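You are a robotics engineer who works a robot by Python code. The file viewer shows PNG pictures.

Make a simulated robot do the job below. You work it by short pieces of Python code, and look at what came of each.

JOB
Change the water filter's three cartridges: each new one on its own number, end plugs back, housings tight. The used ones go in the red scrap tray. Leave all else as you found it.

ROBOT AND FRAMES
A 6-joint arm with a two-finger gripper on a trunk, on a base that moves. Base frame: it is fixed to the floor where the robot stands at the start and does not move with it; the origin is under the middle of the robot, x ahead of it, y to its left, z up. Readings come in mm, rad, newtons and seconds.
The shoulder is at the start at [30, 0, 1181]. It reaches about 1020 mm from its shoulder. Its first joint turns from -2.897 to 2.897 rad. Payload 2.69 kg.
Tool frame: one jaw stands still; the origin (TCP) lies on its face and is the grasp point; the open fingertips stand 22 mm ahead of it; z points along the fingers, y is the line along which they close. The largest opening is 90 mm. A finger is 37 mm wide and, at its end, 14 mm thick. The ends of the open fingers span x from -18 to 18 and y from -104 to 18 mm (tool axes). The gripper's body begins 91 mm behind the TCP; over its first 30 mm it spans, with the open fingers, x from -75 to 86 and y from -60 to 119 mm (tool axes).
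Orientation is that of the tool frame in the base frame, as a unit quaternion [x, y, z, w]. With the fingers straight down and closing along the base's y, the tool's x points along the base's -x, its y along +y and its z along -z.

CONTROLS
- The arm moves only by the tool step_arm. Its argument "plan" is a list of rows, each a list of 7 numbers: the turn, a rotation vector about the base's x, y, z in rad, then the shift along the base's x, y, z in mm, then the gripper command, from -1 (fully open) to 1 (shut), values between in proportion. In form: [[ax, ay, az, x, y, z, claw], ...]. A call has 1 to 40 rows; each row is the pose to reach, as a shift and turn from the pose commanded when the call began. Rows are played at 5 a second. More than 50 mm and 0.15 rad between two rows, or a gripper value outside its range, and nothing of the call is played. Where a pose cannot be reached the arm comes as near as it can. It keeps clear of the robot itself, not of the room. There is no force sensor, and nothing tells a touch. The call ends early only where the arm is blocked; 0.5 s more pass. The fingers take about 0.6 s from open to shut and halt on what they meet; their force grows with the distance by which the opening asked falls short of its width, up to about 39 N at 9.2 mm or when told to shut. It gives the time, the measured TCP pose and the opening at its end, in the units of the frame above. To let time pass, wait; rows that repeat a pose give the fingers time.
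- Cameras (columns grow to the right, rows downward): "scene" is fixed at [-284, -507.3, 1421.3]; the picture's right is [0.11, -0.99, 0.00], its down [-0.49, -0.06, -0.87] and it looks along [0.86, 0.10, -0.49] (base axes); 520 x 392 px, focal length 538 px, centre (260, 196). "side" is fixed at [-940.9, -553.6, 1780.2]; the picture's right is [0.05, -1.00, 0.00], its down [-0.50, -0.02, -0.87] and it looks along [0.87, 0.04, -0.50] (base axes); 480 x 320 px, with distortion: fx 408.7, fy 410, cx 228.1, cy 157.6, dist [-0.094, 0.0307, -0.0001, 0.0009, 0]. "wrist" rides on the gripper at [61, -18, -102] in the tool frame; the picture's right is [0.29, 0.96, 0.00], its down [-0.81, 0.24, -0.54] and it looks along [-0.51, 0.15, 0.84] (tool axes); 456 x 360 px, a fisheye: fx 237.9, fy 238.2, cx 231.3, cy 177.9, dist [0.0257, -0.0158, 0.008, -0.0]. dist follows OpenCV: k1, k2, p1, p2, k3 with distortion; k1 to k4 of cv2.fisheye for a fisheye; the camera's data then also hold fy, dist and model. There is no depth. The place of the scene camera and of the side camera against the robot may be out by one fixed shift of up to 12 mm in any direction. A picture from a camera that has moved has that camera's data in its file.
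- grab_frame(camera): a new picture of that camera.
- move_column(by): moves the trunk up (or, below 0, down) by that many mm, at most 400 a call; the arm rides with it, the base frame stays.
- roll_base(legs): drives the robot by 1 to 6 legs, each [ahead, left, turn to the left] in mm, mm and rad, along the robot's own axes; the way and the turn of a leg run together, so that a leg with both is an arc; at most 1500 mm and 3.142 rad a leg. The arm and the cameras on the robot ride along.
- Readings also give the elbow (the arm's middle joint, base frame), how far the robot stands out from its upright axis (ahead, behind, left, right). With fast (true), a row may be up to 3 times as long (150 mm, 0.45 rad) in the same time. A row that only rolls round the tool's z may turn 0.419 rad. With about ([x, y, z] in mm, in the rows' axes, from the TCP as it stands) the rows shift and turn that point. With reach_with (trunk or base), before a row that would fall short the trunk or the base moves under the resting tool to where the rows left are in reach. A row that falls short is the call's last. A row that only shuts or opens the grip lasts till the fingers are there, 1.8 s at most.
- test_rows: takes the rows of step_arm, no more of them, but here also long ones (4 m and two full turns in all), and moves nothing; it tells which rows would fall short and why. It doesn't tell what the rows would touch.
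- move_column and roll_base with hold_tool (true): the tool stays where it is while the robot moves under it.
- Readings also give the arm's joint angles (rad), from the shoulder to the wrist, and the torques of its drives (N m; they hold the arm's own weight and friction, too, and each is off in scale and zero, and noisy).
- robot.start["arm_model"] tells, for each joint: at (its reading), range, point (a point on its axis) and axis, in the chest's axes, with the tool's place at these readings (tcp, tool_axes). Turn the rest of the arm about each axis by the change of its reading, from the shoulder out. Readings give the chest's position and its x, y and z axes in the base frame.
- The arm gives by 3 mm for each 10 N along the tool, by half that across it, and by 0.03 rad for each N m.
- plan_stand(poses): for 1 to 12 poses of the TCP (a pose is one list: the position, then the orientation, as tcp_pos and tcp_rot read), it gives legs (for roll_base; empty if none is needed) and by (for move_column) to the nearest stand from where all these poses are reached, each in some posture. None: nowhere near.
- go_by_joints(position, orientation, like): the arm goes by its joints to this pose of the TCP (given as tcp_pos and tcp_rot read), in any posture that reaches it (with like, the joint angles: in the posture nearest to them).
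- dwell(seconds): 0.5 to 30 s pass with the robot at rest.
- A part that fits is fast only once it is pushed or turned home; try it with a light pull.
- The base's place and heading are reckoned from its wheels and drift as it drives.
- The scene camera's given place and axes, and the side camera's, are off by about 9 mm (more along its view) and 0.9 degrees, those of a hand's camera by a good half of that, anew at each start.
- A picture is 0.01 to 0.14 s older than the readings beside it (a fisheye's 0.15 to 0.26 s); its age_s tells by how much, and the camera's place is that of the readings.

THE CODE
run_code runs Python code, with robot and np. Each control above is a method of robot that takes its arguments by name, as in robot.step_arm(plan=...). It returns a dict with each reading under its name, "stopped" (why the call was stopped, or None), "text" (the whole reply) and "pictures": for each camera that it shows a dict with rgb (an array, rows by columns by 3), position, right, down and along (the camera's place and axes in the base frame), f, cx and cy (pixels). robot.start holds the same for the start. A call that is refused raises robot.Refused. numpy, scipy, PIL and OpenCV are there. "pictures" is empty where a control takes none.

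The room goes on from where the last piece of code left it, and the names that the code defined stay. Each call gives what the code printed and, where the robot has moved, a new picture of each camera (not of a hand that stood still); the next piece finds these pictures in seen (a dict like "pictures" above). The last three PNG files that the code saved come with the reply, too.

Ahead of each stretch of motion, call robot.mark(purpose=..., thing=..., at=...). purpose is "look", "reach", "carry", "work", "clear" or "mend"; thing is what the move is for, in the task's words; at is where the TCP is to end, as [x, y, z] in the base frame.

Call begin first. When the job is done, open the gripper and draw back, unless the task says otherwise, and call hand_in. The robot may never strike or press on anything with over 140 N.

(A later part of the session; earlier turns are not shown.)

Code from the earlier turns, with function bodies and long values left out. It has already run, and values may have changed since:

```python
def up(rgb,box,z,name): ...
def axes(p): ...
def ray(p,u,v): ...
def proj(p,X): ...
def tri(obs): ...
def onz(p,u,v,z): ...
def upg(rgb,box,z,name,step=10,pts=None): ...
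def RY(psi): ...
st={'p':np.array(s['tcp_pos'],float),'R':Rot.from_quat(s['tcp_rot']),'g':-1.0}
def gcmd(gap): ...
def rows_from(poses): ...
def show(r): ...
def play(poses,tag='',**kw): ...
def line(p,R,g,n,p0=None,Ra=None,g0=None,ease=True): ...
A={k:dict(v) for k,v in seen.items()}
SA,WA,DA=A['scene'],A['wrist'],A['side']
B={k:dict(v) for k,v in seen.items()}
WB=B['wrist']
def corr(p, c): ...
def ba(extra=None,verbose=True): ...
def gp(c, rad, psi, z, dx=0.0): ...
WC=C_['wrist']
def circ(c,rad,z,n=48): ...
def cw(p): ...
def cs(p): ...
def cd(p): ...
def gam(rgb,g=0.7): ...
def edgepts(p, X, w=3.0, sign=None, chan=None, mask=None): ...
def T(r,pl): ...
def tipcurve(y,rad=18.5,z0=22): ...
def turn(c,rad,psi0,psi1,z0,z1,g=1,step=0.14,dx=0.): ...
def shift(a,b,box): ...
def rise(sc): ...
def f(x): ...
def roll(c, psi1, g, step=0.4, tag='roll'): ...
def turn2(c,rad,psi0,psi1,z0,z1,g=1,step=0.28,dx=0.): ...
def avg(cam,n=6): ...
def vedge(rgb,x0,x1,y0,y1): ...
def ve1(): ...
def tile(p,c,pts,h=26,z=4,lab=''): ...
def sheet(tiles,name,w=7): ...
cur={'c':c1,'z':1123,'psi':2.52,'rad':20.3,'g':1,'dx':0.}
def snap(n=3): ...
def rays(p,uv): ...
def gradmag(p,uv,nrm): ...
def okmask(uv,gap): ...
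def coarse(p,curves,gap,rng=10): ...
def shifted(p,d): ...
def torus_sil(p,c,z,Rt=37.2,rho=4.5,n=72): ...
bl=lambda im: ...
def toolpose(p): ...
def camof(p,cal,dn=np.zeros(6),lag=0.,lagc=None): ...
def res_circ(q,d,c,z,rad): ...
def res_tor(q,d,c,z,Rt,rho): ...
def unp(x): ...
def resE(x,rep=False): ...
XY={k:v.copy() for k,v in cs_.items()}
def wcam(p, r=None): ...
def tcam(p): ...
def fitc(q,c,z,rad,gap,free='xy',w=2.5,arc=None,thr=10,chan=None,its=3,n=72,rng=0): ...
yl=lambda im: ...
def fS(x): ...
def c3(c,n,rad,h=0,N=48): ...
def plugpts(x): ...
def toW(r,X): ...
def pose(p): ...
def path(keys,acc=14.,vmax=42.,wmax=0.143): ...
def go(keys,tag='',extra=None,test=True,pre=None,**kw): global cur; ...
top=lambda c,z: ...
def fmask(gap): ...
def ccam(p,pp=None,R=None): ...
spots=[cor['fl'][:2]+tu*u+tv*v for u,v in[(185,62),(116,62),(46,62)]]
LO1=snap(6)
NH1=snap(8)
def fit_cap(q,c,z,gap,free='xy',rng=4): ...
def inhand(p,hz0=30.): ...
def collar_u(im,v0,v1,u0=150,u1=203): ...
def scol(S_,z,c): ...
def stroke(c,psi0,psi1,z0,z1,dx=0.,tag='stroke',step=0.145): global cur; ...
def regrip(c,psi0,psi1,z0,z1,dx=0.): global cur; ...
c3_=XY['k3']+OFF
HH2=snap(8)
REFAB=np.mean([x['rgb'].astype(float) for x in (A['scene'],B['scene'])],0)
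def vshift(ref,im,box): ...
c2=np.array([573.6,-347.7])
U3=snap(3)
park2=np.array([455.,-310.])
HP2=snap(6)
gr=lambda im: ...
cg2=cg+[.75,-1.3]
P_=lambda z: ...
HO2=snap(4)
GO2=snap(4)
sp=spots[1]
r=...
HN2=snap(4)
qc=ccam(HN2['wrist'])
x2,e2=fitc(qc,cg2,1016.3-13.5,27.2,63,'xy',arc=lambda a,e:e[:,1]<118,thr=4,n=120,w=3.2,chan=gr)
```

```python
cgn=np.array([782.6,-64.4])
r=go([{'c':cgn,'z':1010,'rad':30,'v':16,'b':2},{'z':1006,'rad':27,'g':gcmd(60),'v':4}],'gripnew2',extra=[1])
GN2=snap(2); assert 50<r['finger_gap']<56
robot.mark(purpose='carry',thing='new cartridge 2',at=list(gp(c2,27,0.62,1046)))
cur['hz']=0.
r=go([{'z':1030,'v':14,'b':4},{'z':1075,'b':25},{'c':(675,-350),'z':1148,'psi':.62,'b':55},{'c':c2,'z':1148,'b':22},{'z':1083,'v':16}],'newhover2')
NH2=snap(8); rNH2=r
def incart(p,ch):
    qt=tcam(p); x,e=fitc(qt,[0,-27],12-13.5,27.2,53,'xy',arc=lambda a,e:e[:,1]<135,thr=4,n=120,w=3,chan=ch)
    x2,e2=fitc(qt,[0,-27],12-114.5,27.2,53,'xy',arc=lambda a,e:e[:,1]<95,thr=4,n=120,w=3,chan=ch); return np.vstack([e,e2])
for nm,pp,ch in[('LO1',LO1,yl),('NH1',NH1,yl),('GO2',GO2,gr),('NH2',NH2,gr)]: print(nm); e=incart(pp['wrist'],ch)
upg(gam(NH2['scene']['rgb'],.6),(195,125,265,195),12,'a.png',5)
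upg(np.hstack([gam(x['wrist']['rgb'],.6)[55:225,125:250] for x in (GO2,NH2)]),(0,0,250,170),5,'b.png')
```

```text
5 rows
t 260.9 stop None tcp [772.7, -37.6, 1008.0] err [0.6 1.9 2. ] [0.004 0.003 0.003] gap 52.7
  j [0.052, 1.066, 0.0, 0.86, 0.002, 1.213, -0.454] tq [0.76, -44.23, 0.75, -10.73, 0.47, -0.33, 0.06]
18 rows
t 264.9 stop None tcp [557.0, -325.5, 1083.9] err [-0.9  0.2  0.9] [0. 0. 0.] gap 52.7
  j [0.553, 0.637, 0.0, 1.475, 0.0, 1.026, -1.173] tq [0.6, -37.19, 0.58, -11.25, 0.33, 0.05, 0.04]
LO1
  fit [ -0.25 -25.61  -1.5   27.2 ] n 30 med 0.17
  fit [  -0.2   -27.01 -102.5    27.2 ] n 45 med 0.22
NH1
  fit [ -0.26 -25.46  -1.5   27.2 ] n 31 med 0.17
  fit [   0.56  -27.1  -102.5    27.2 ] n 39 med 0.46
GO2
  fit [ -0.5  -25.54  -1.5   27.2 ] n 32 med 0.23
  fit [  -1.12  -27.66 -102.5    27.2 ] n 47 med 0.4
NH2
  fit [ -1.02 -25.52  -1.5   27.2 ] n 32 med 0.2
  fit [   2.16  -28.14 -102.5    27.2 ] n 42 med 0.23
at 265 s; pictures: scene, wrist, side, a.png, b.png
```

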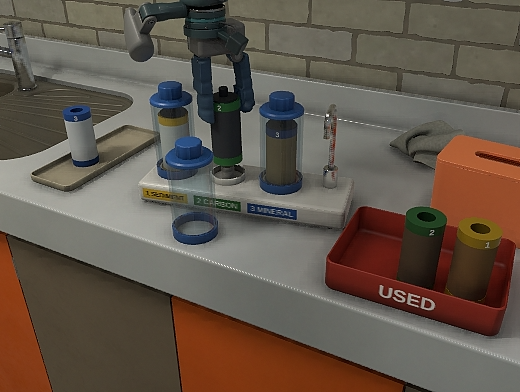

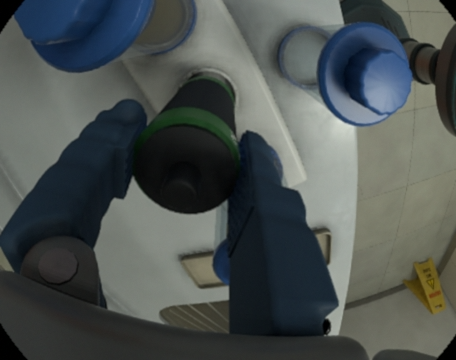

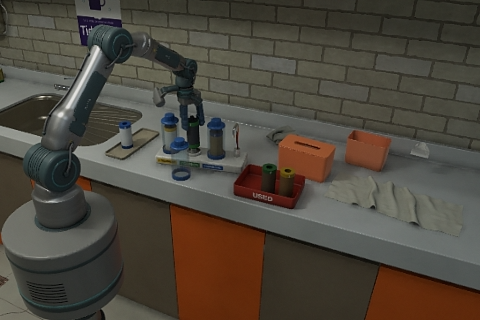

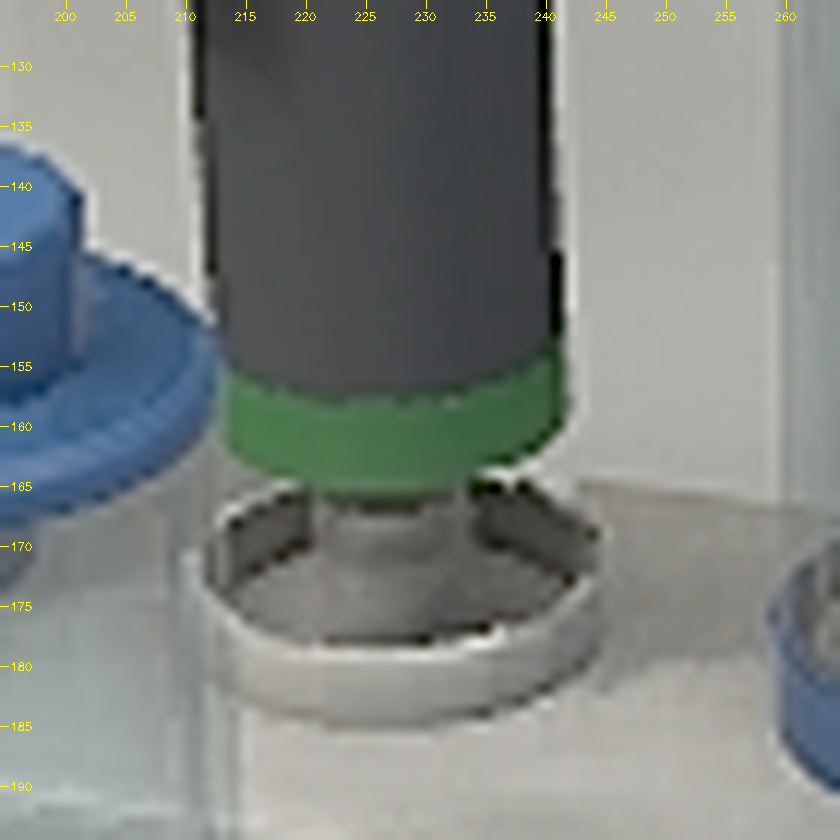

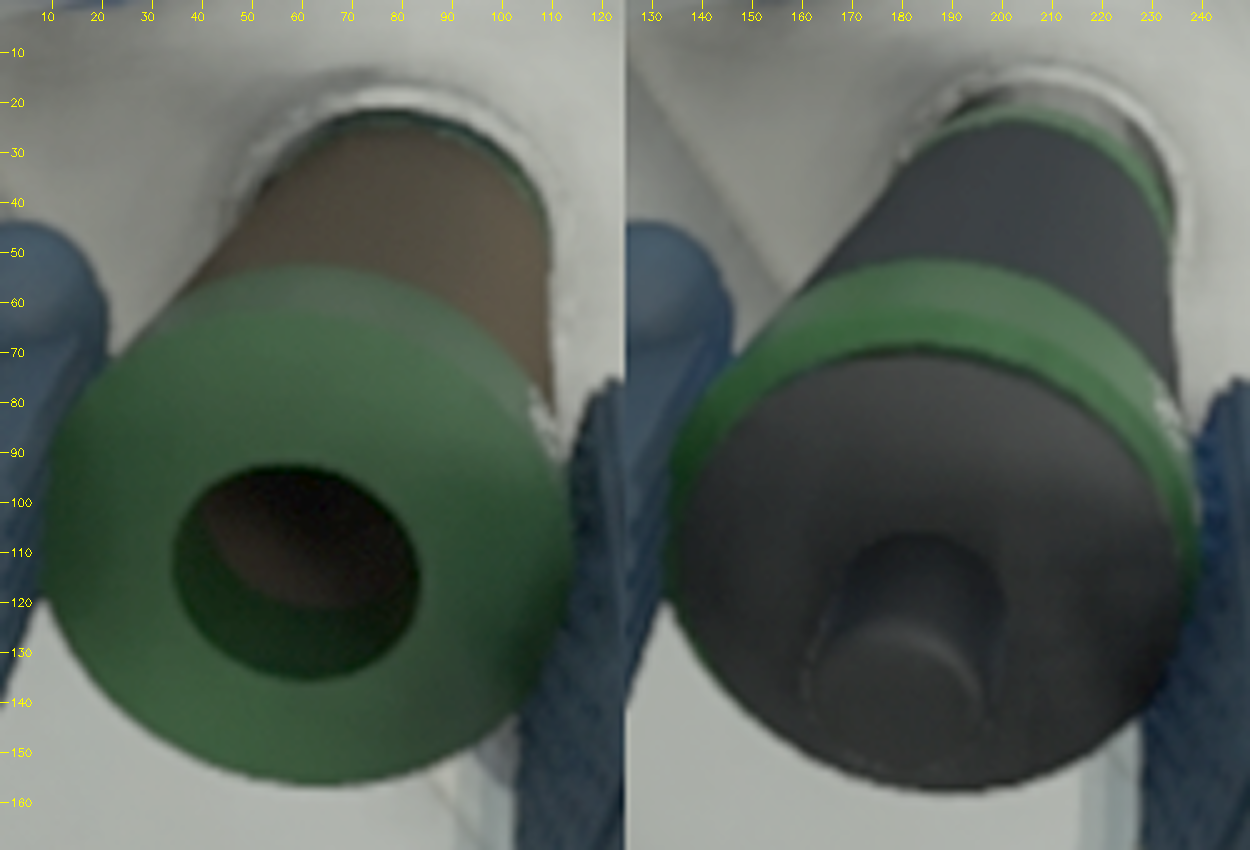

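```python
r=go([{'c':c2+[0,.2],'z':1076,'dx':.5,'tl':.004,'v':6,'b':1},{'z':1052,'v':8,'b':1},{'z':1042.5,'v':4}],'newin2')
NI2=snap(6)
upg(np.hstack([gam(x['scene']['rgb'],.6)[95:192,198:258] for x in (GO2,NI2)]),(0,0,120,97),10,'a.png',5)
```

```text
7 rows
t 266.7 stop None tcp [557.4, -324.2, 1046.5] err [-0.9  1.   3.9] [-0.001 -0.004  0.   ] gap 52.7
  j [0.552, 0.682, 0.0, 1.504, 0.002, 0.953, -1.173] tq [1.41, -32.45, 1.08, -8.83, 0.32, 0.26, -0.01]
at 267 s; pictures: scene, wrist, side, a.png
```

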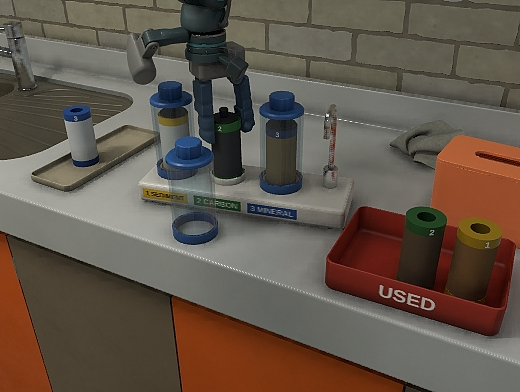

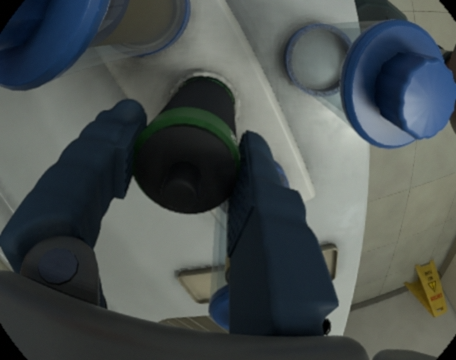

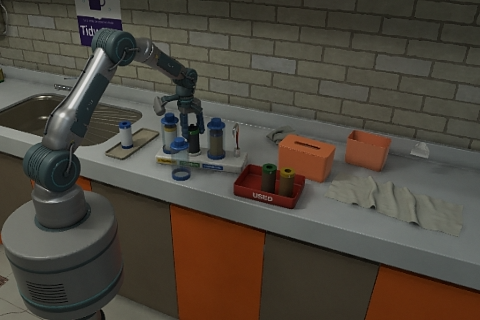

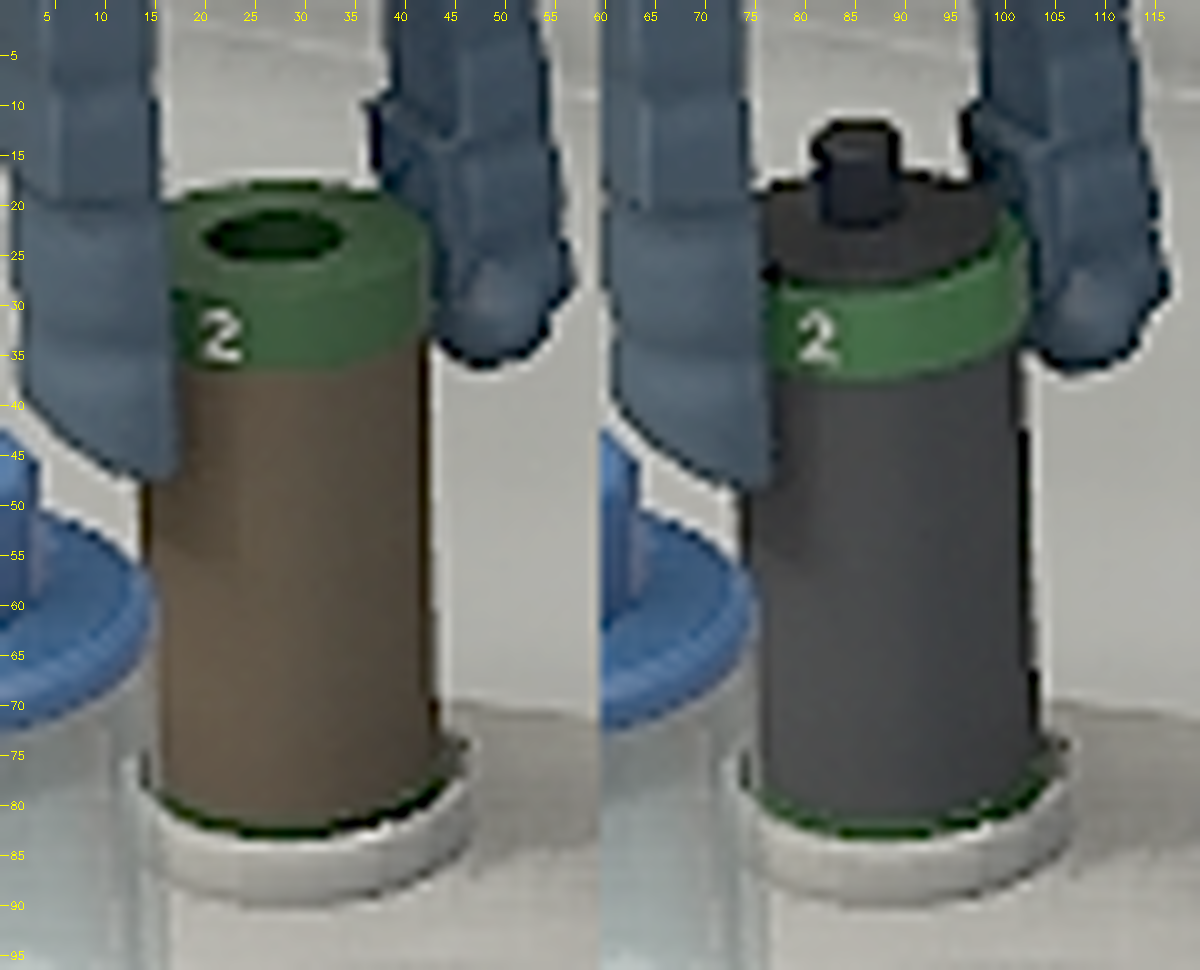

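```python
robot.mark(purpose='clear',thing='new cartridge 2',at=list(gp(c2,30.5,0.62,1110)))
r=go([{'z':1045,'v':3}],'rel',extra=[gcmd(63)])
robot.mark(purpose='reach',thing='housing 2',at=list(gp(park2,20.3,1.2,1069)))
r=go([{'z':1049,'rad':30.5,'tl':0,'dx':0,'v':5,'b':2},{'z':1145,'b':18,'v':32},{'c':park2,'z':1140,'psi':1.2,'rad':24.5,'g':gcmd(54),'b':18},{'z':1100,'v':16}],'hoverH2')
HH=snap(6); qc=ccam(HH['wrist']); x,e=fit_cap(qc,park2,1038.5,54); ph=x[:2].copy()
upg(np.hstack([gam(x['scene']['rgb'],.6)[95:192,198:258] for x in (HP2,HH)]),(0,0,120,97),10,'a.png',5)
```

```text
2 rows
t 267.6 stop None tcp [557.5, -324.5, 1046.9] err [-0.8  0.7  1.8] [-0.     0.001  0.002] gap 62.6
  j [0.553, 0.684, 0.0, 1.501, 0.003, 0.958, -1.175] tq [0.76, -36.88, 0.94, -10.21, 0.26, 0.17, 0.0]
11 rows
t 270.2 stop None tcp [431.0, -300.2, 1102.1] err [-1.2  0.9  2.1] [ 0.002 -0.003  0.005] gap 54.7
  j [0.644, 0.363, 0.0, 1.887, 0.003, 0.89, -1.85] tq [0.7, -26.97, 1.09, -10.09, 0.15, 0.15, 0.16]
  cap [ 453.65 -310.09 1038.5 ] n 79 med 0.52
at 270 s; pictures: scene, wrist, side, a.png
```

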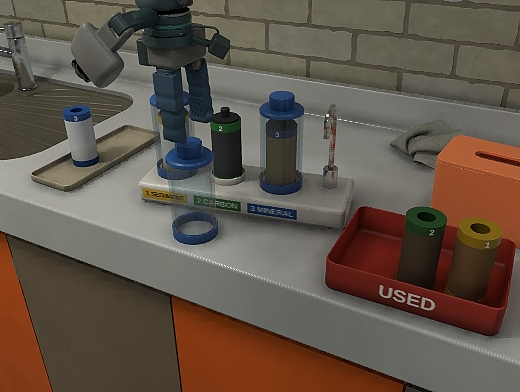

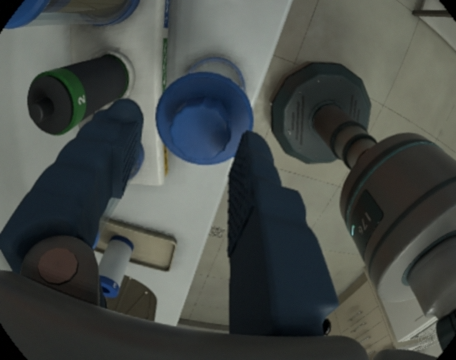

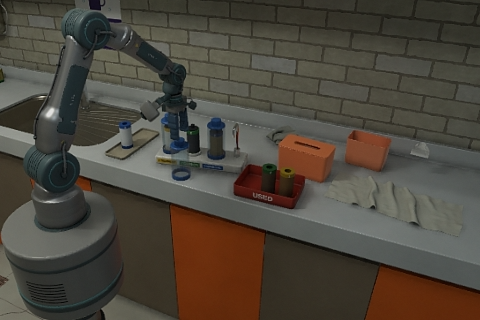

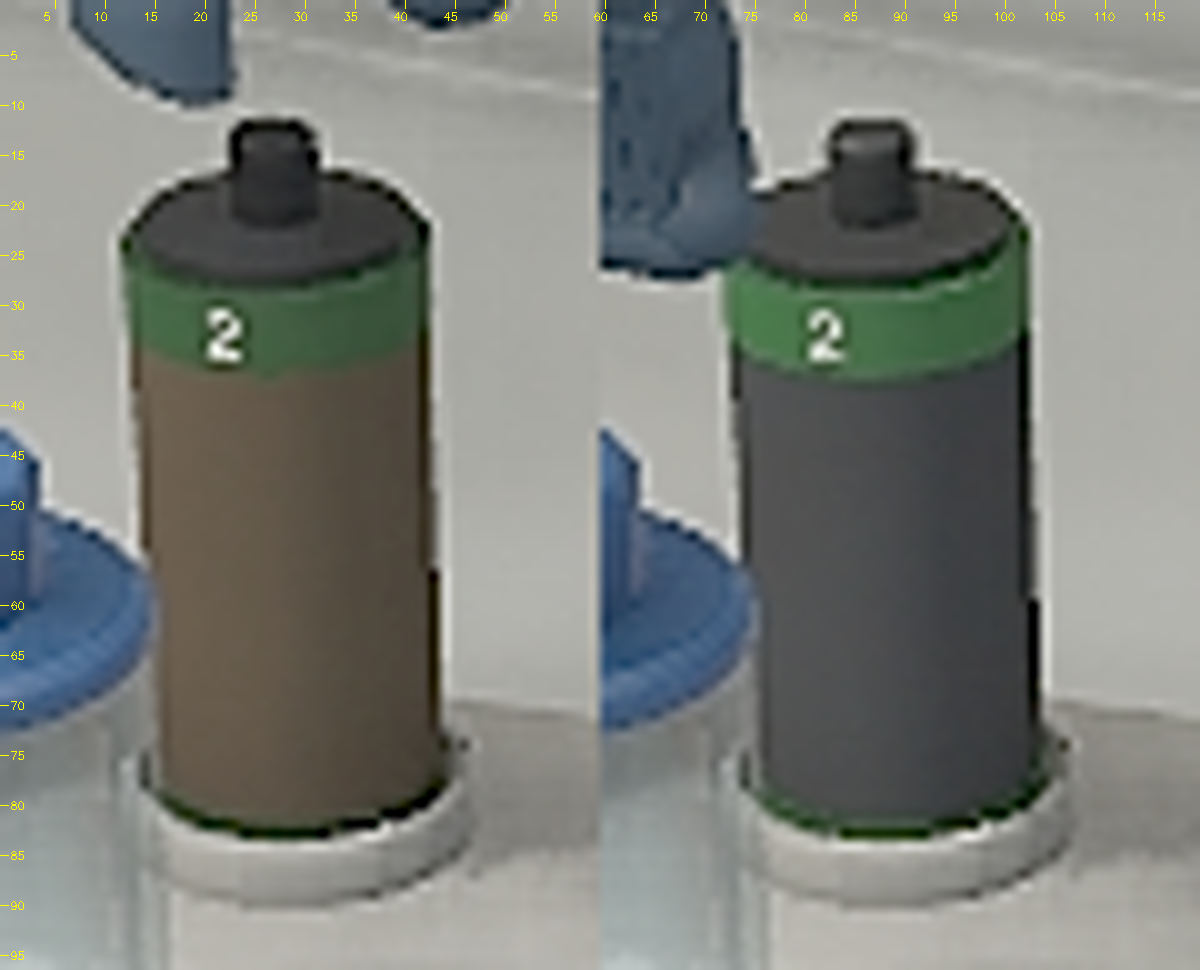

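```python
ph=ph*.7+park2*.3
r=go([{'c':ph,'z':1072,'rad':23,'v':14,'b':2},{'z':1068.8,'rad':20.3,'g':gcmd(45),'v':4}],'gripH2',extra=[1])
assert 38<r['finger_gap']<42
robot.mark(purpose='carry',thing='housing 2',at=list(gp(c2,20.3,1.95,1119)))
r=go([{'z':1090,'v':14,'b':4},{'z':1215,'psi':1.4,'b':30},{'c':(490,-321),'z':1275,'psi':1.7,'b':30},{'c':c2,'z':1275,'psi':1.95,'b':14},{'z':1240,'v':14}],'overH2')
OH2=snap(6); x,x2,e=inhand(OH2['wrist'])
upg(gam(OH2['scene']['rgb'],.6),(190,65,265,145),12,'a.png',5)
```

```text
5 rows
t 272.1 stop None tcp [434.1, -302.2, 1072.3] err [-1.   0.5  3.5] [0.005 0.006 0.004] gap 40.3
  j [0.644, 0.419, 0.0, 1.899, 0.005, 0.826, -1.852] tq [0.89, -26.7, 0.77, -9.37, 0.18, 0.17, 0.0]
12 rows
t 275.1 stop None tcp [554.0, -354.8, 1240.3] err [-0.7  0.4  0.3] [0.001 0.002 0.003] gap 40.3
  j [0.597, 0.569, 0.0, 1.161, 0.0, 1.412, -2.55] tq [1.38, -37.03, 1.89, -12.25, 0.22, 0.23, -0.04]
  cap [  0.48 -20.25 -32.23] n 43 med 0.16
  fit [  -0.26  -21.68 -170.63   38.3 ] n 54 med 0.21
at 275 s; pictures: scene, wrist, side, a.png
```

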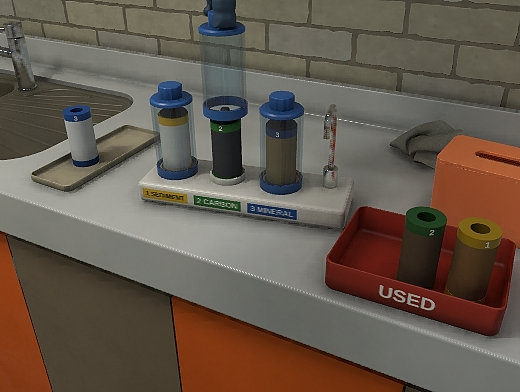

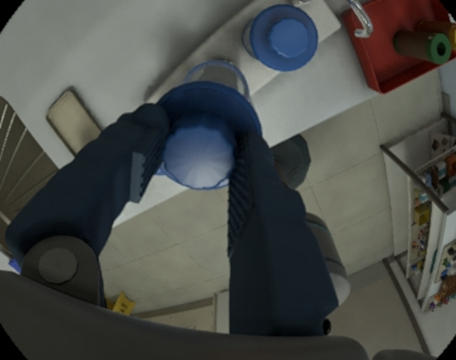

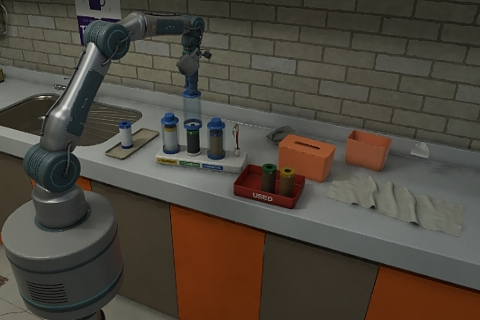

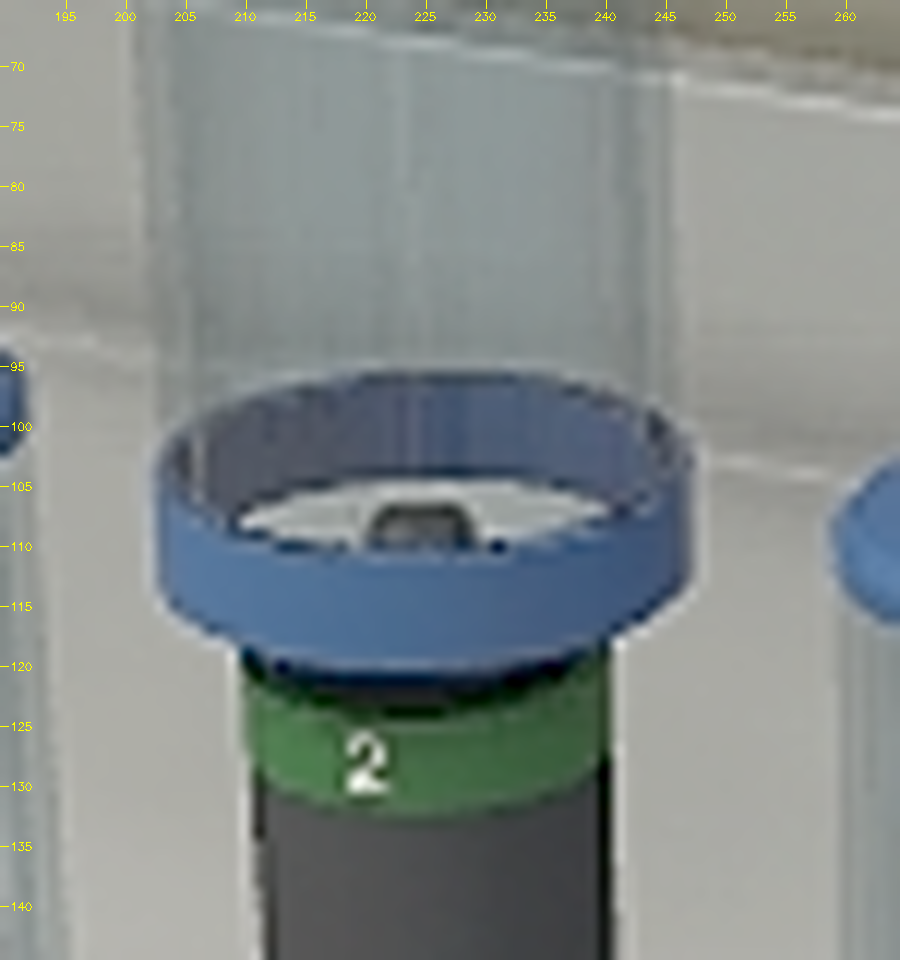

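```python
r=go([{'z':1215,'dx':.2,'rad':20.7,'v':14,'b':5},{'z':1145,'v':26,'b':5},{'z':1128,'v':9,'b':1},{'z':1117.8,'v':3.5}],'onthread2')
OT2=snap(6)
def ve(im,k): return vedge(im,*{1:(166,186,174,183),2:(217,237,181,190),3:(270,290,188,197)}[k])
print(ve(OT2['scene']['rgb'],2),[ve(x['scene']['rgb'],2) for x in(A,B,HH2,U3)])
upg(np.hstack([gam(x['scene']['rgb'],.6)[148:193,199:256] for x in (HH2,U3,OT2)]),(0,0,171,45),8,'a.png',5)
```

```text
10 rows
t 277.4 stop None tcp [554.2, -354.7, 1122.7] err [-0.1  0.5  4.9] [-0.001  0.003  0.003] gap 40.3
  j [0.595, 0.635, 0.0, 1.367, -0.002, 1.14, -2.548] tq [2.27, -29.37, 1.34, -8.37, -0.13, 0.44, 0.09]
183.28 [np.float64(186.5), np.float64(186.45), np.float64(186.44), np.float64(183.83)]
at 277 s; pictures: scene, wrist, side, a.png
```

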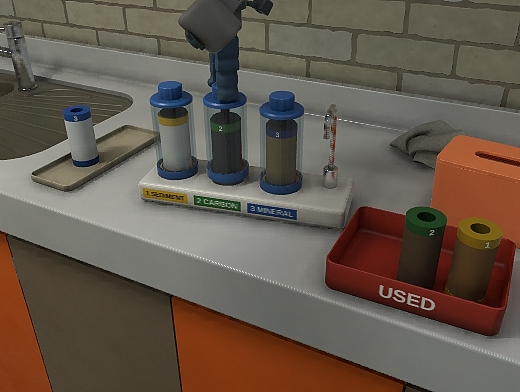

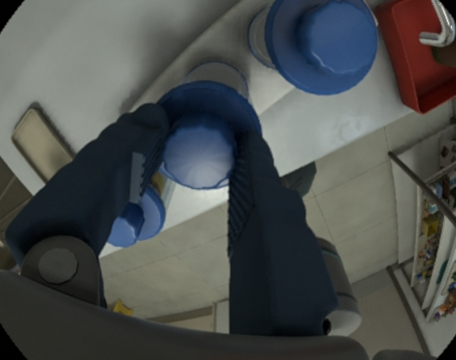

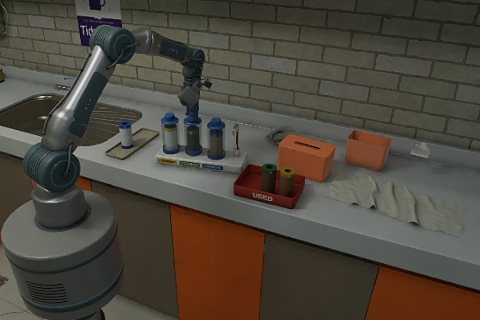

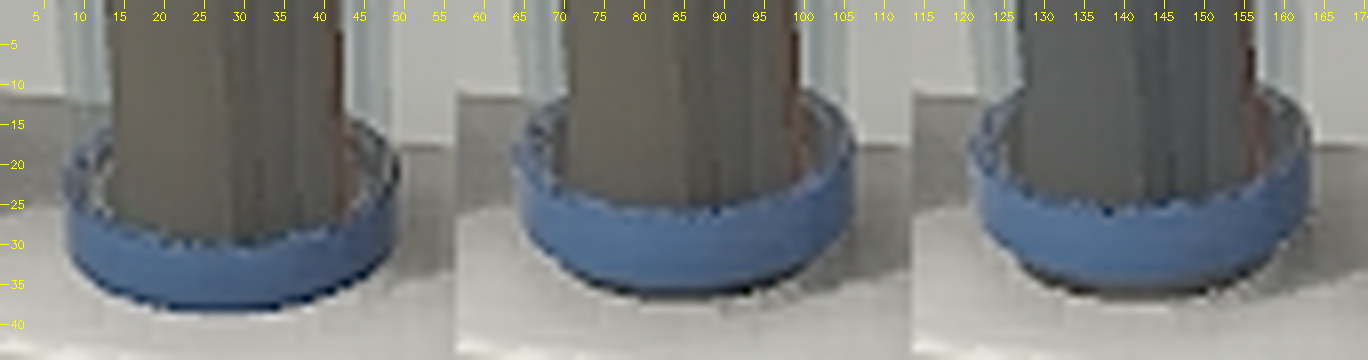

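```python
robot.mark(purpose='work',thing='housing 2',at=list(gp(c2,20.3,-2.9,1112)))
r=stroke(c2,1.95,-2.9,1118.2,1116.6,dx=.2)
v=ve(snap(3)['scene']['rgb'],2); print(v); assert v>183.8
r=regrip(c2,-2.9,1.85,1117.2,1117.5)
r=stroke(c2,1.85,-2.9,1117.2,1115)
print(ve(snap(3)['scene']['rgb'],2))
r=regrip(c2,-2.9,1.85,1115.3,1115.5)
r=stroke(c2,1.85,-2.9,1115.3,1113.2)
print(ve(snap(3)['scene']['rgb'],2))
r=regrip(c2,-2.9,1.85,1113.4,1113.7)
r=stroke(c2,1.85,-2.5,1113.5,1111.7)
print(ve(snap(3)['scene']['rgb'],2))
```

```text
t 284.6 stop None tcp [578.1, -367.2, 1120.6] err [-0.2  0.3  4. ] [-0.002 -0.002  0.003] gap 40.0
  j [0.59, 0.703, 0.0, 1.253, -0.002, 1.178, 2.309] tq [-0.03, -33.47, 0.48, -10.01, 0.45, -0.23, 0.03]
184.07
t 290.2 stop None tcp [553.6, -353.4, 1119.3] err [-0.5 -0.1  1.8] [-0.     0.003  0.007] gap 40.0
  j [0.592, 0.637, 0.0, 1.375, -0.002, 1.129, -2.449] tq [-0.18, -34.02, 0.92, -11.97, 0.55, -0.8, 0.03]
t 297.4 stop None tcp [577.9, -366.5, 1116.9] err [-0.6  0.9  1.9] [-0.002 -0.    -0.003] gap 40.4
  j [0.588, 0.705, 0.0, 1.26, -0.002, 1.171, 2.314] tq [-0.87, -36.82, 1.1, -10.32, 0.74, 0.44, 0.13]
184.9
t 303.4 stop None tcp [554.2, -351.9, 1116.5] err [0.1 1.4 1. ] [ 0.003  0.008 -0.001] gap 39.9
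  j [0.592, 0.635, 0.0, 1.382, -0.002, 1.127, -2.442] tq [0.01, -37.38, 0.83, -11.04, 0.77, 0.57, -0.09]
t 310.4 stop None tcp [577.5, -367.3, 1114.3] err [-1.   0.1  1.1] [-0.006 -0.001  0.003] gap 39.9
  j [0.588, 0.707, 0.0, 1.264, -0.003, 1.166, 2.311] tq [0.11, -38.63, 1.02, -13.2, 0.81, -0.74, 0.1]
185.69
t 316.4 stop None tcp [553.7, -353.0, 1116.5] err [-0.4  0.3  2.8] [0.004 0.002 0.003] gap 39.9
  j [0.593, 0.639, 0.0, 1.384, 0.002, 1.121, -2.449] tq [1.37, -34.01, 0.76, -11.39, 0.13, -0.14, 0.04]
t 322.8 stop None tcp [585.4, -362.8, 1113.7] err [-0.3  1.2  2. ] [ 0.001 -0.002  0.01 ] gap 39.9
  j [0.579, 0.719, 0.0, 1.243, 0.0, 1.173, 1.909] tq [0.04, -36.11, 0.91, -12.09, 0.83, -0.46, 0.27]
186.42
at 323 s; pictures: scene, wrist, side
```

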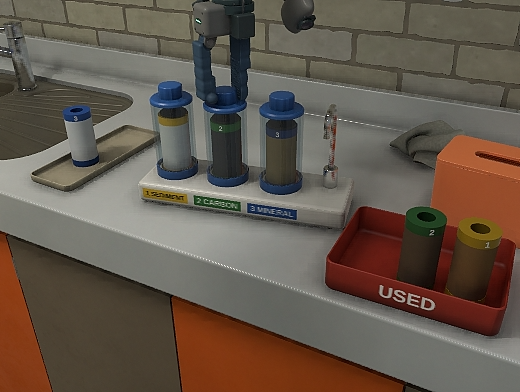

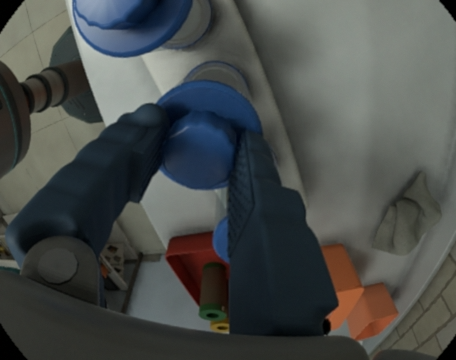

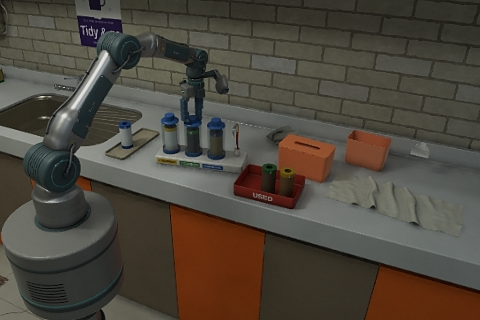

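```python
ps=-2.5
r=stroke(c2,ps,ps-.25,1111.7,1111.7,step=.09); ps-=.25
for i in range(3):
    if r['joint torques'][6]>0.75: break
    r=stroke(c2,ps,ps-.15,1111.7,1111.7,step=.08); ps-=.15
print(ps,ve(snap(6)['scene']['rgb'],2))
```

```text
t 323.7 stop None tcp [581.3, -366.0, 1113.0] err [-0.   0.5  1.3] [-0.004 -0.009  0.048] gap 40.5
  j [0.586, 0.709, 0.0, 1.262, 0.002, 1.159, 2.115] tq [2.65, -36.91, 1.26, -10.21, 0.27, 0.95, 1.27]
-2.75 186.45
at 324 s; pictures: scene, wrist, side
```

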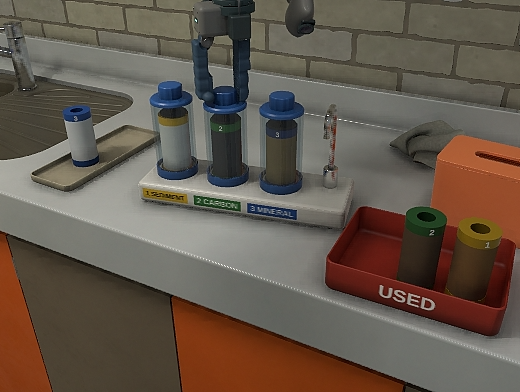

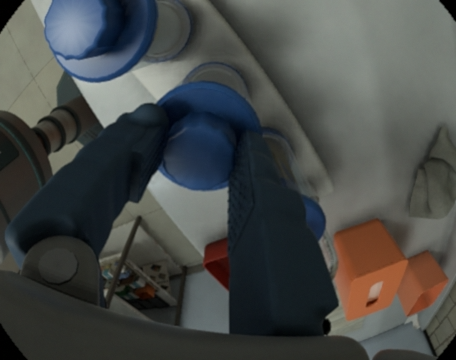

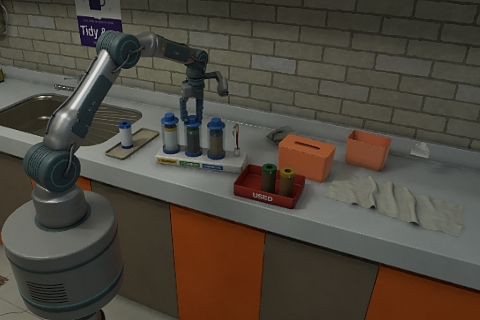

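```python
print('spout top',tri([(cs(SA),332.5,104.5),(wcam(WA),127,224),(wcam(WB),175,252)]),'foot',tri([(cs(SA),330,168),(wcam(WA),147.5,185)]),'tip',tri([(cs(SA),325,138),(wcam(WB),156,222.5),(wcam(WC),340,261.5)]))
robot.mark(purpose='clear',thing='housing 2',at=list(gp(c2,24.5,-2.75,1145)))
r=go([{'z':1112.5,'v':3,'g':gcmd(52)}],'rel',pre=[gcmd(52)])
robot.mark(purpose='reach',thing='housing 3',at=list(gp(c3_,20.3,-2.9,1112)))
r=go([{'z':1116,'rad':24,'v':5,'b':2},{'z':1156,'b':14,'v':25},{'c':c3_,'z':1156,'psi':-2.9,'b':14},{'z':1140,'v':14}],'hover3')
HH3=snap(8)
qc=ccam(HH3['wrist']); x,e=fit_cap(qc,c3_,1082.2,52); fit_cap(qc,c3_,1082.2,52,'xyz'); print(c3_)
im=HH3['scene']['rgb']; print(ve(im,1),ve(im,2),ve(im,3),'was',ve(REFAB,1),ve(REFAB,2),ve(REFAB,3))
print('cap2',vshift(REFAB,im,(208,82,238,92)),vshift(REFAB,im,(200,94,212,113)),vshift(REFAB,im,(237,94,250,113)))
```

```text
spout top (array([ 535.7, -528. , 1101.7]), [2.1, 3.8, 5.3]) foot (array([ 560.5, -532.9,  974.6]), [0.8, 0.8]) tip (array([ 491.8, -520.7, 1062. ]), [1.4, 2.1, 1.7])
2 rows
t 324.5 stop None tcp [581.7, -365.8, 1112.9] err [0.4 0.7 0.4] [0.002 0.    0.005] gap 52.1
  j [0.586, 0.712, 0.0, 1.253, 0.003, 1.171, 2.159] tq [1.58, -37.47, 0.94, -9.79, 0.15, 1.95, 0.07]
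7 rows
t 326.5 stop None tcp [561.1, -466.8, 1142.0] err [-1.   2.5  2. ] [0.002 0.004 0.001] gap 52.1
  j [0.723, 0.84, 0.0, 0.939, -0.002, 1.363, 2.178] tq [1.09, -41.36, 1.26, -11.61, 0.13, 0.1, 0.09]
  cap [ 557.13 -446.8  1082.2 ] n 80 med 0.46
  cap [ 556.57 -446.66 1080.48] n 80 med 0.12
[ 556.39564105 -446.00265273]
179.38 186.44 193.93 was 179.49 186.48 193.91
cap2 [0.013 0.013] [ 0.117 -0.101] [0.021 0.06 ]
at 326 s; pictures: scene, wrist, side
```

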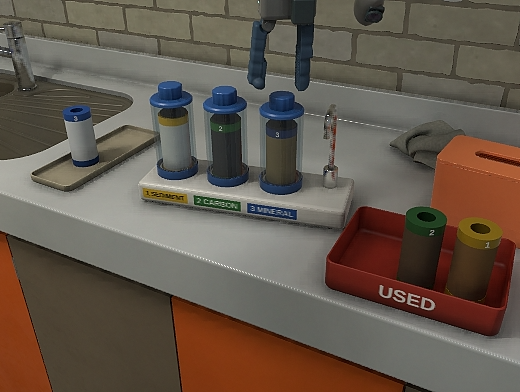

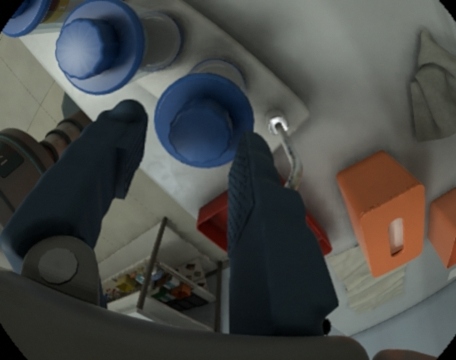

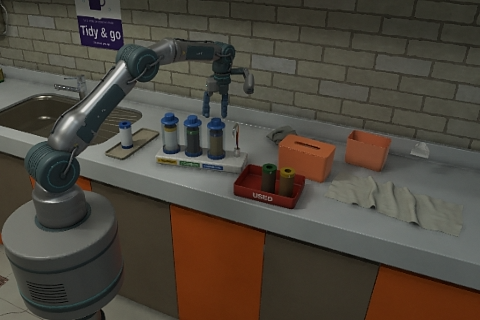

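```python
c3v=np.array([556.7,-446.4])
r=go([{'c':c3v,'z':1116,'rad':23,'v':12,'b':2},{'z':1112.3,'rad':20.3,'g':gcmd(45),'v':4}],'grip3',extra=[1])
assert 38<r['finger_gap']<42
robot.mark(purpose='work',thing='housing 3',at=list(gp(c3v,20.3,1.8,1123.5)))
r=stroke(c3v,-2.9,2.2,1112.3,1114.6)
r=regrip(c3v,2.2,-2.9,1114.4,1114.5)
r=stroke(c3v,-2.9,2.2,1114.6,1116.8)
print(ve(snap(2)['scene']['rgb'],3))
```

```text
5 rows
t 328.4 stop None tcp [559.7, -464.6, 1114.6] err [-1.9  1.5  2.3] [ 0.004  0.002 -0.001] gap 39.9
  j [0.721, 0.85, 0.0, 1.0, 0.0, 1.292, 2.18] tq [1.08, -41.56, 1.13, -12.94, 0.03, -0.43, -0.02]
t 336.2 stop None tcp [539.1, -457.3, 1115.9] err [-1.2  1.   1.3] [0.007 0.001 0.005] gap 39.9
  j [0.733, 0.784, 0.0, 1.119, 0.002, 1.243, -2.939] tq [0.47, -41.13, 0.49, -12.27, 0.35, 0.0, -0.03]
t 342.4 stop None tcp [560.7, -465.2, 1116.7] err [-0.9  0.9  2.2] [0.004 0.    0.001] gap 40.4
  j [0.721, 0.848, 0.0, 0.995, 0.002, 1.295, 2.18] tq [1.65, -42.14, 1.28, -12.86, 0.04, -0.4, 0.02]
t 350.0 stop None tcp [540.4, -458.5, 1118.4] err [ 0.1 -0.2  1.6] [0.005 0.002 0.001] gap 40.4
  j [0.733, 0.784, 0.0, 1.112, 0.002, 1.248, -2.934] tq [-0.32, -40.08, 0.71, -12.08, 0.84, -0.09, 0.03]
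192.2
at 350 s; pictures: scene, wrist, side
```

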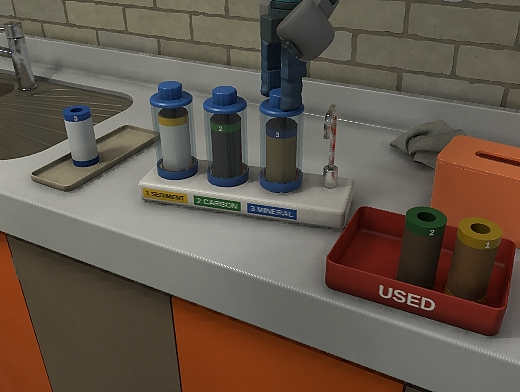

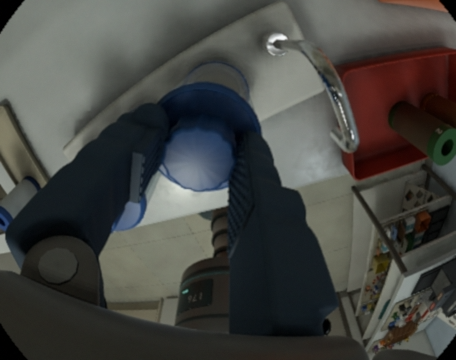

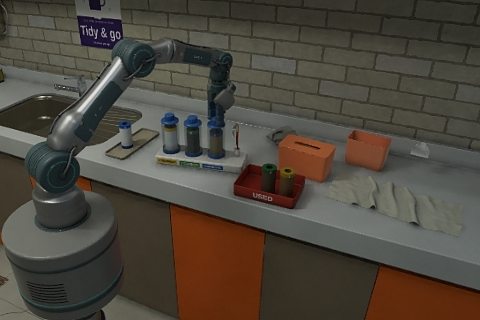

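```python
r=regrip(c3v,2.2,-2.9,1116.6,1116.6)
r=stroke(c3v,-2.9,2.2,1116.7,1118.9)
r=regrip(c3v,2.2,-2.9,1118.7,1118.7)
r=stroke(c3v,-2.9,1.8,1119.1,1123.5)
U4=snap(3); scol(U4['scene'],950,XY['k3']); scol(A['scene'],940,XY['k3'])
```

```text
t 356.2 stop None tcp [562.1, -465.4, 1118.7] err [0.5 0.7 2.1] [ 0.004  0.002 -0.003] gap 40.4
  j [0.721, 0.85, 0.0, 0.986, 0.002, 1.306, 2.182] tq [0.96, -41.65, 1.29, -12.34, 0.02, -0.45, 0.05]
t 363.9 stop None tcp [539.6, -459.3, 1119.9] err [-0.7 -1.   1. ] [0.005 0.002 0.005] gap 40.4
  j [0.733, 0.778, 0.0, 1.114, 0.003, 1.25, -2.939] tq [-0.39, -41.4, 0.75, -11.26, 0.59, 1.06, -0.08]
t 370.1 stop None tcp [561.2, -465.3, 1120.3] err [-0.4  0.8  1.6] [-0.     0.002  0.003] gap 40.4
  j [0.719, 0.843, 0.0, 0.991, -0.002, 1.306, 2.18] tq [-0.76, -39.09, 0.92, -10.33, 0.51, 0.47, 0.13]
t 377.4 stop None tcp [534.6, -451.8, 1124.7] err [-2.3 -0.8  1.2] [ 0.006  0.001 -0.001] gap 40.4
  j [0.73, 0.756, 0.0, 1.145, 0.003, 1.243, -2.531] tq [1.06, -40.19, 0.79, -12.55, 0.27, -0.34, 0.01]
  fit [ 555.93 -446.76  951.31   38.3 ] n 39 med 0.22
  fit [ 555.93 -446.62  940.61   38.3 ] n 39 med 0.17
at 377 s; pictures: scene, wrist, side
```

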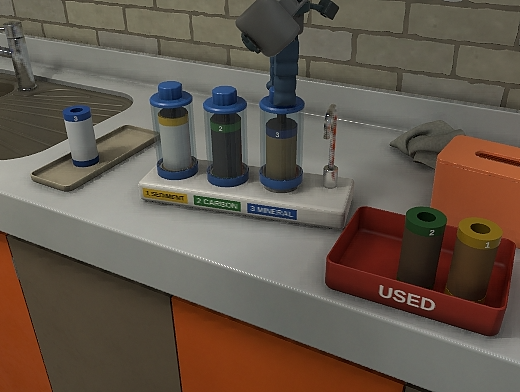

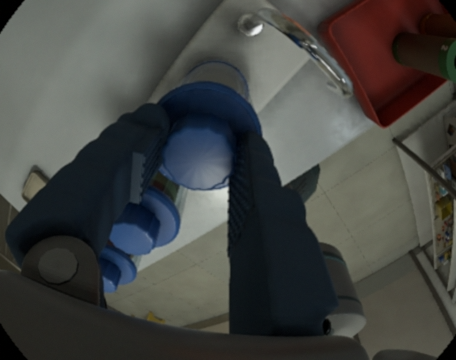

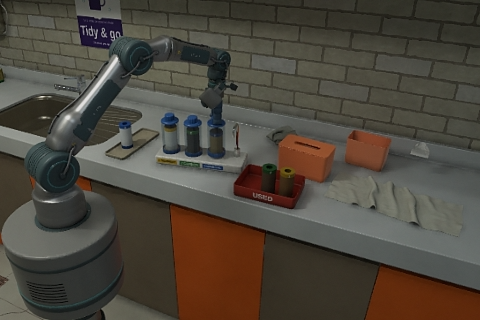

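```python
park3=np.array([438.,-368.])
robot.mark(purpose='carry',thing='housing 3',at=list(gp(park3,20.3,1.2,1068)))
r=go([{'z':1140,'v':14},{'z':1275,'b':16,'v':36},{'c':(466,-405),'z':1268,'psi':1.35,'b':30},{'c':park3,'z':1190,'psi':1.2,'b':35},{'z':1088},{'z':1068,'v':7}],'park3')
P3_=snap(3)
upg(gam(P3_['scene']['rgb'],.7),(185,130,310,265),7,'a.png')
```

```text
17 rows
t 381.1 stop None tcp [417.1, -361.5, 1070.6] err [-2.  -0.9  2.6] [ 0.003 -0.001 -0.002] gap 40.4
  j [0.75, 0.466, 0.0, 1.819, 0.002, 0.855, -1.95] tq [0.5, -28.72, 0.78, -9.07, 0.18, 0.09, 0.1]
at 381 s; pictures: scene, wrist, side, a.png
```

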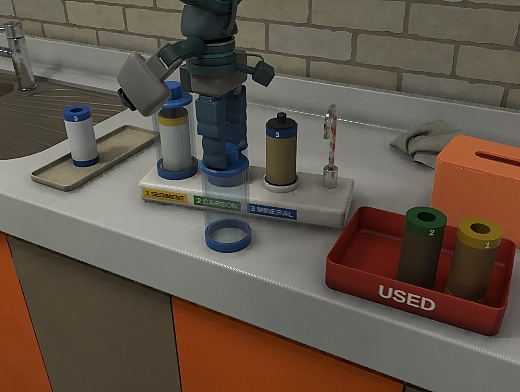

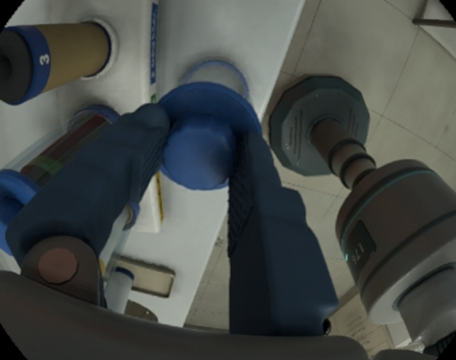

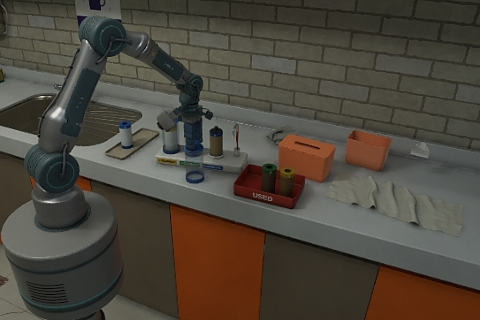

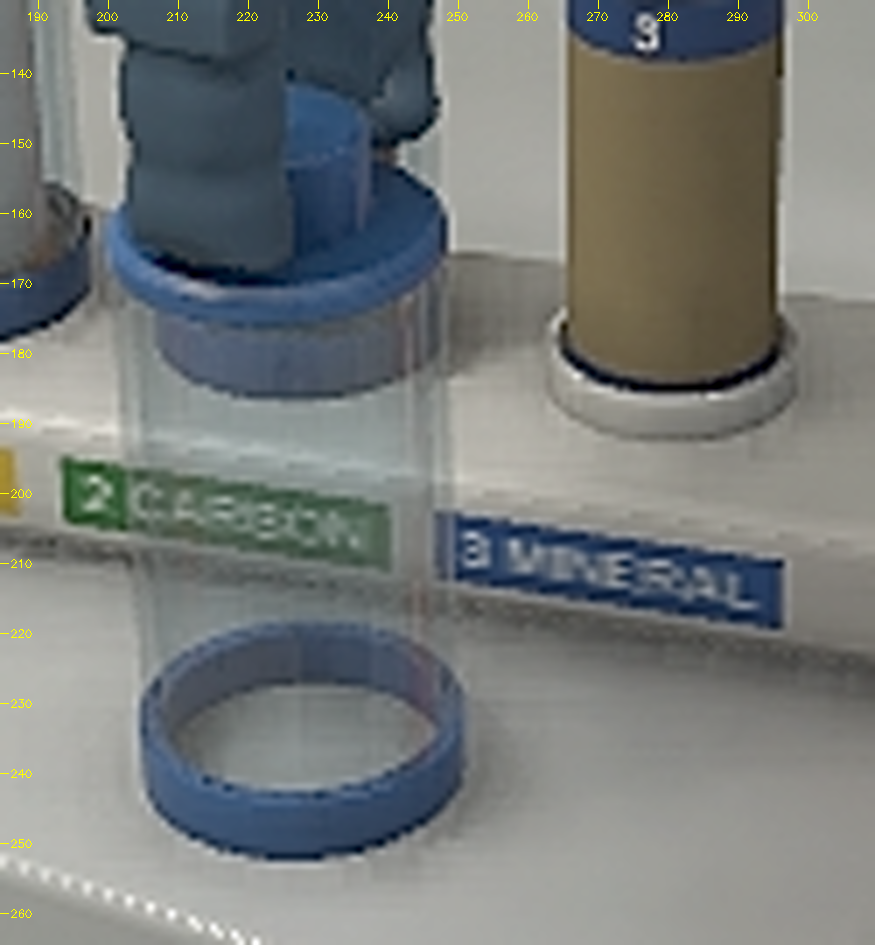

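```python
robot.mark(purpose='clear',thing='housing 3',at=list(gp(park3,24,1.2,1110)))
cur['hz']=25.
r=play([(st['p'],st['R'],gcmd(52))],'rel'); cur['g']=gcmd(52)
robot.mark(purpose='reach',thing='end plug 3',at=list(gp(c3v,7.8,0.62,1084)))
r=go([{'rad':24,'z':1071,'v':6,'b':2},{'z':1100,'v':25,'b':10},{'z':1142,'b':25},{'c':c3v+[-18,8],'z':1142,'psi':0.68,'rad':14,'g':gcmd(32),'b':18},{'c':c3v,'z':1112,'psi':0.62,'rad':12,'v':20}],'hoverplug3')
HP3=snap(6)
qc=ccam(HP3['wrist']); x,e=fitc(qc,c3v,1060,24.6,32,'xy',rng=3,thr=6); print(c3v)
upg(gam(HP3['wrist']['rgb'],.5),(170,60,265,175),8,'b.png',pts=np.vstack([e,proj(qc,circ(c3v,7.7,1075,24))]))
```

```text
t 381.6 stop None tcp [418.9, -361.4, 1068.8] err [-0.2 -0.8  0.8] [ 0.003  0.002 -0.002] gap 51.6
  j [0.75, 0.469, 0.0, 1.819, 0.002, 0.855, -1.95] tq [-0.29, -30.85, 1.26, -9.49, 0.3, -0.03, 0.09]
9 rows
t 383.9 stop None tcp [548.9, -434.5, 1114.7] err [-0.8  2.1  2.7] [0.001 0.003 0.004] gap 32.3
  j [0.696, 0.759, 0.0, 1.162, 0.0, 1.218, -1.321] tq [0.63, -39.07, 1.14, -11.2, 0.22, 0.14, 0.1]
  fit [ 555.75 -447.23 1060.     24.6 ] n 35 med 0.27
[ 556.7 -446.4]
at 384 s; pictures: scene, wrist, side, b.png
```

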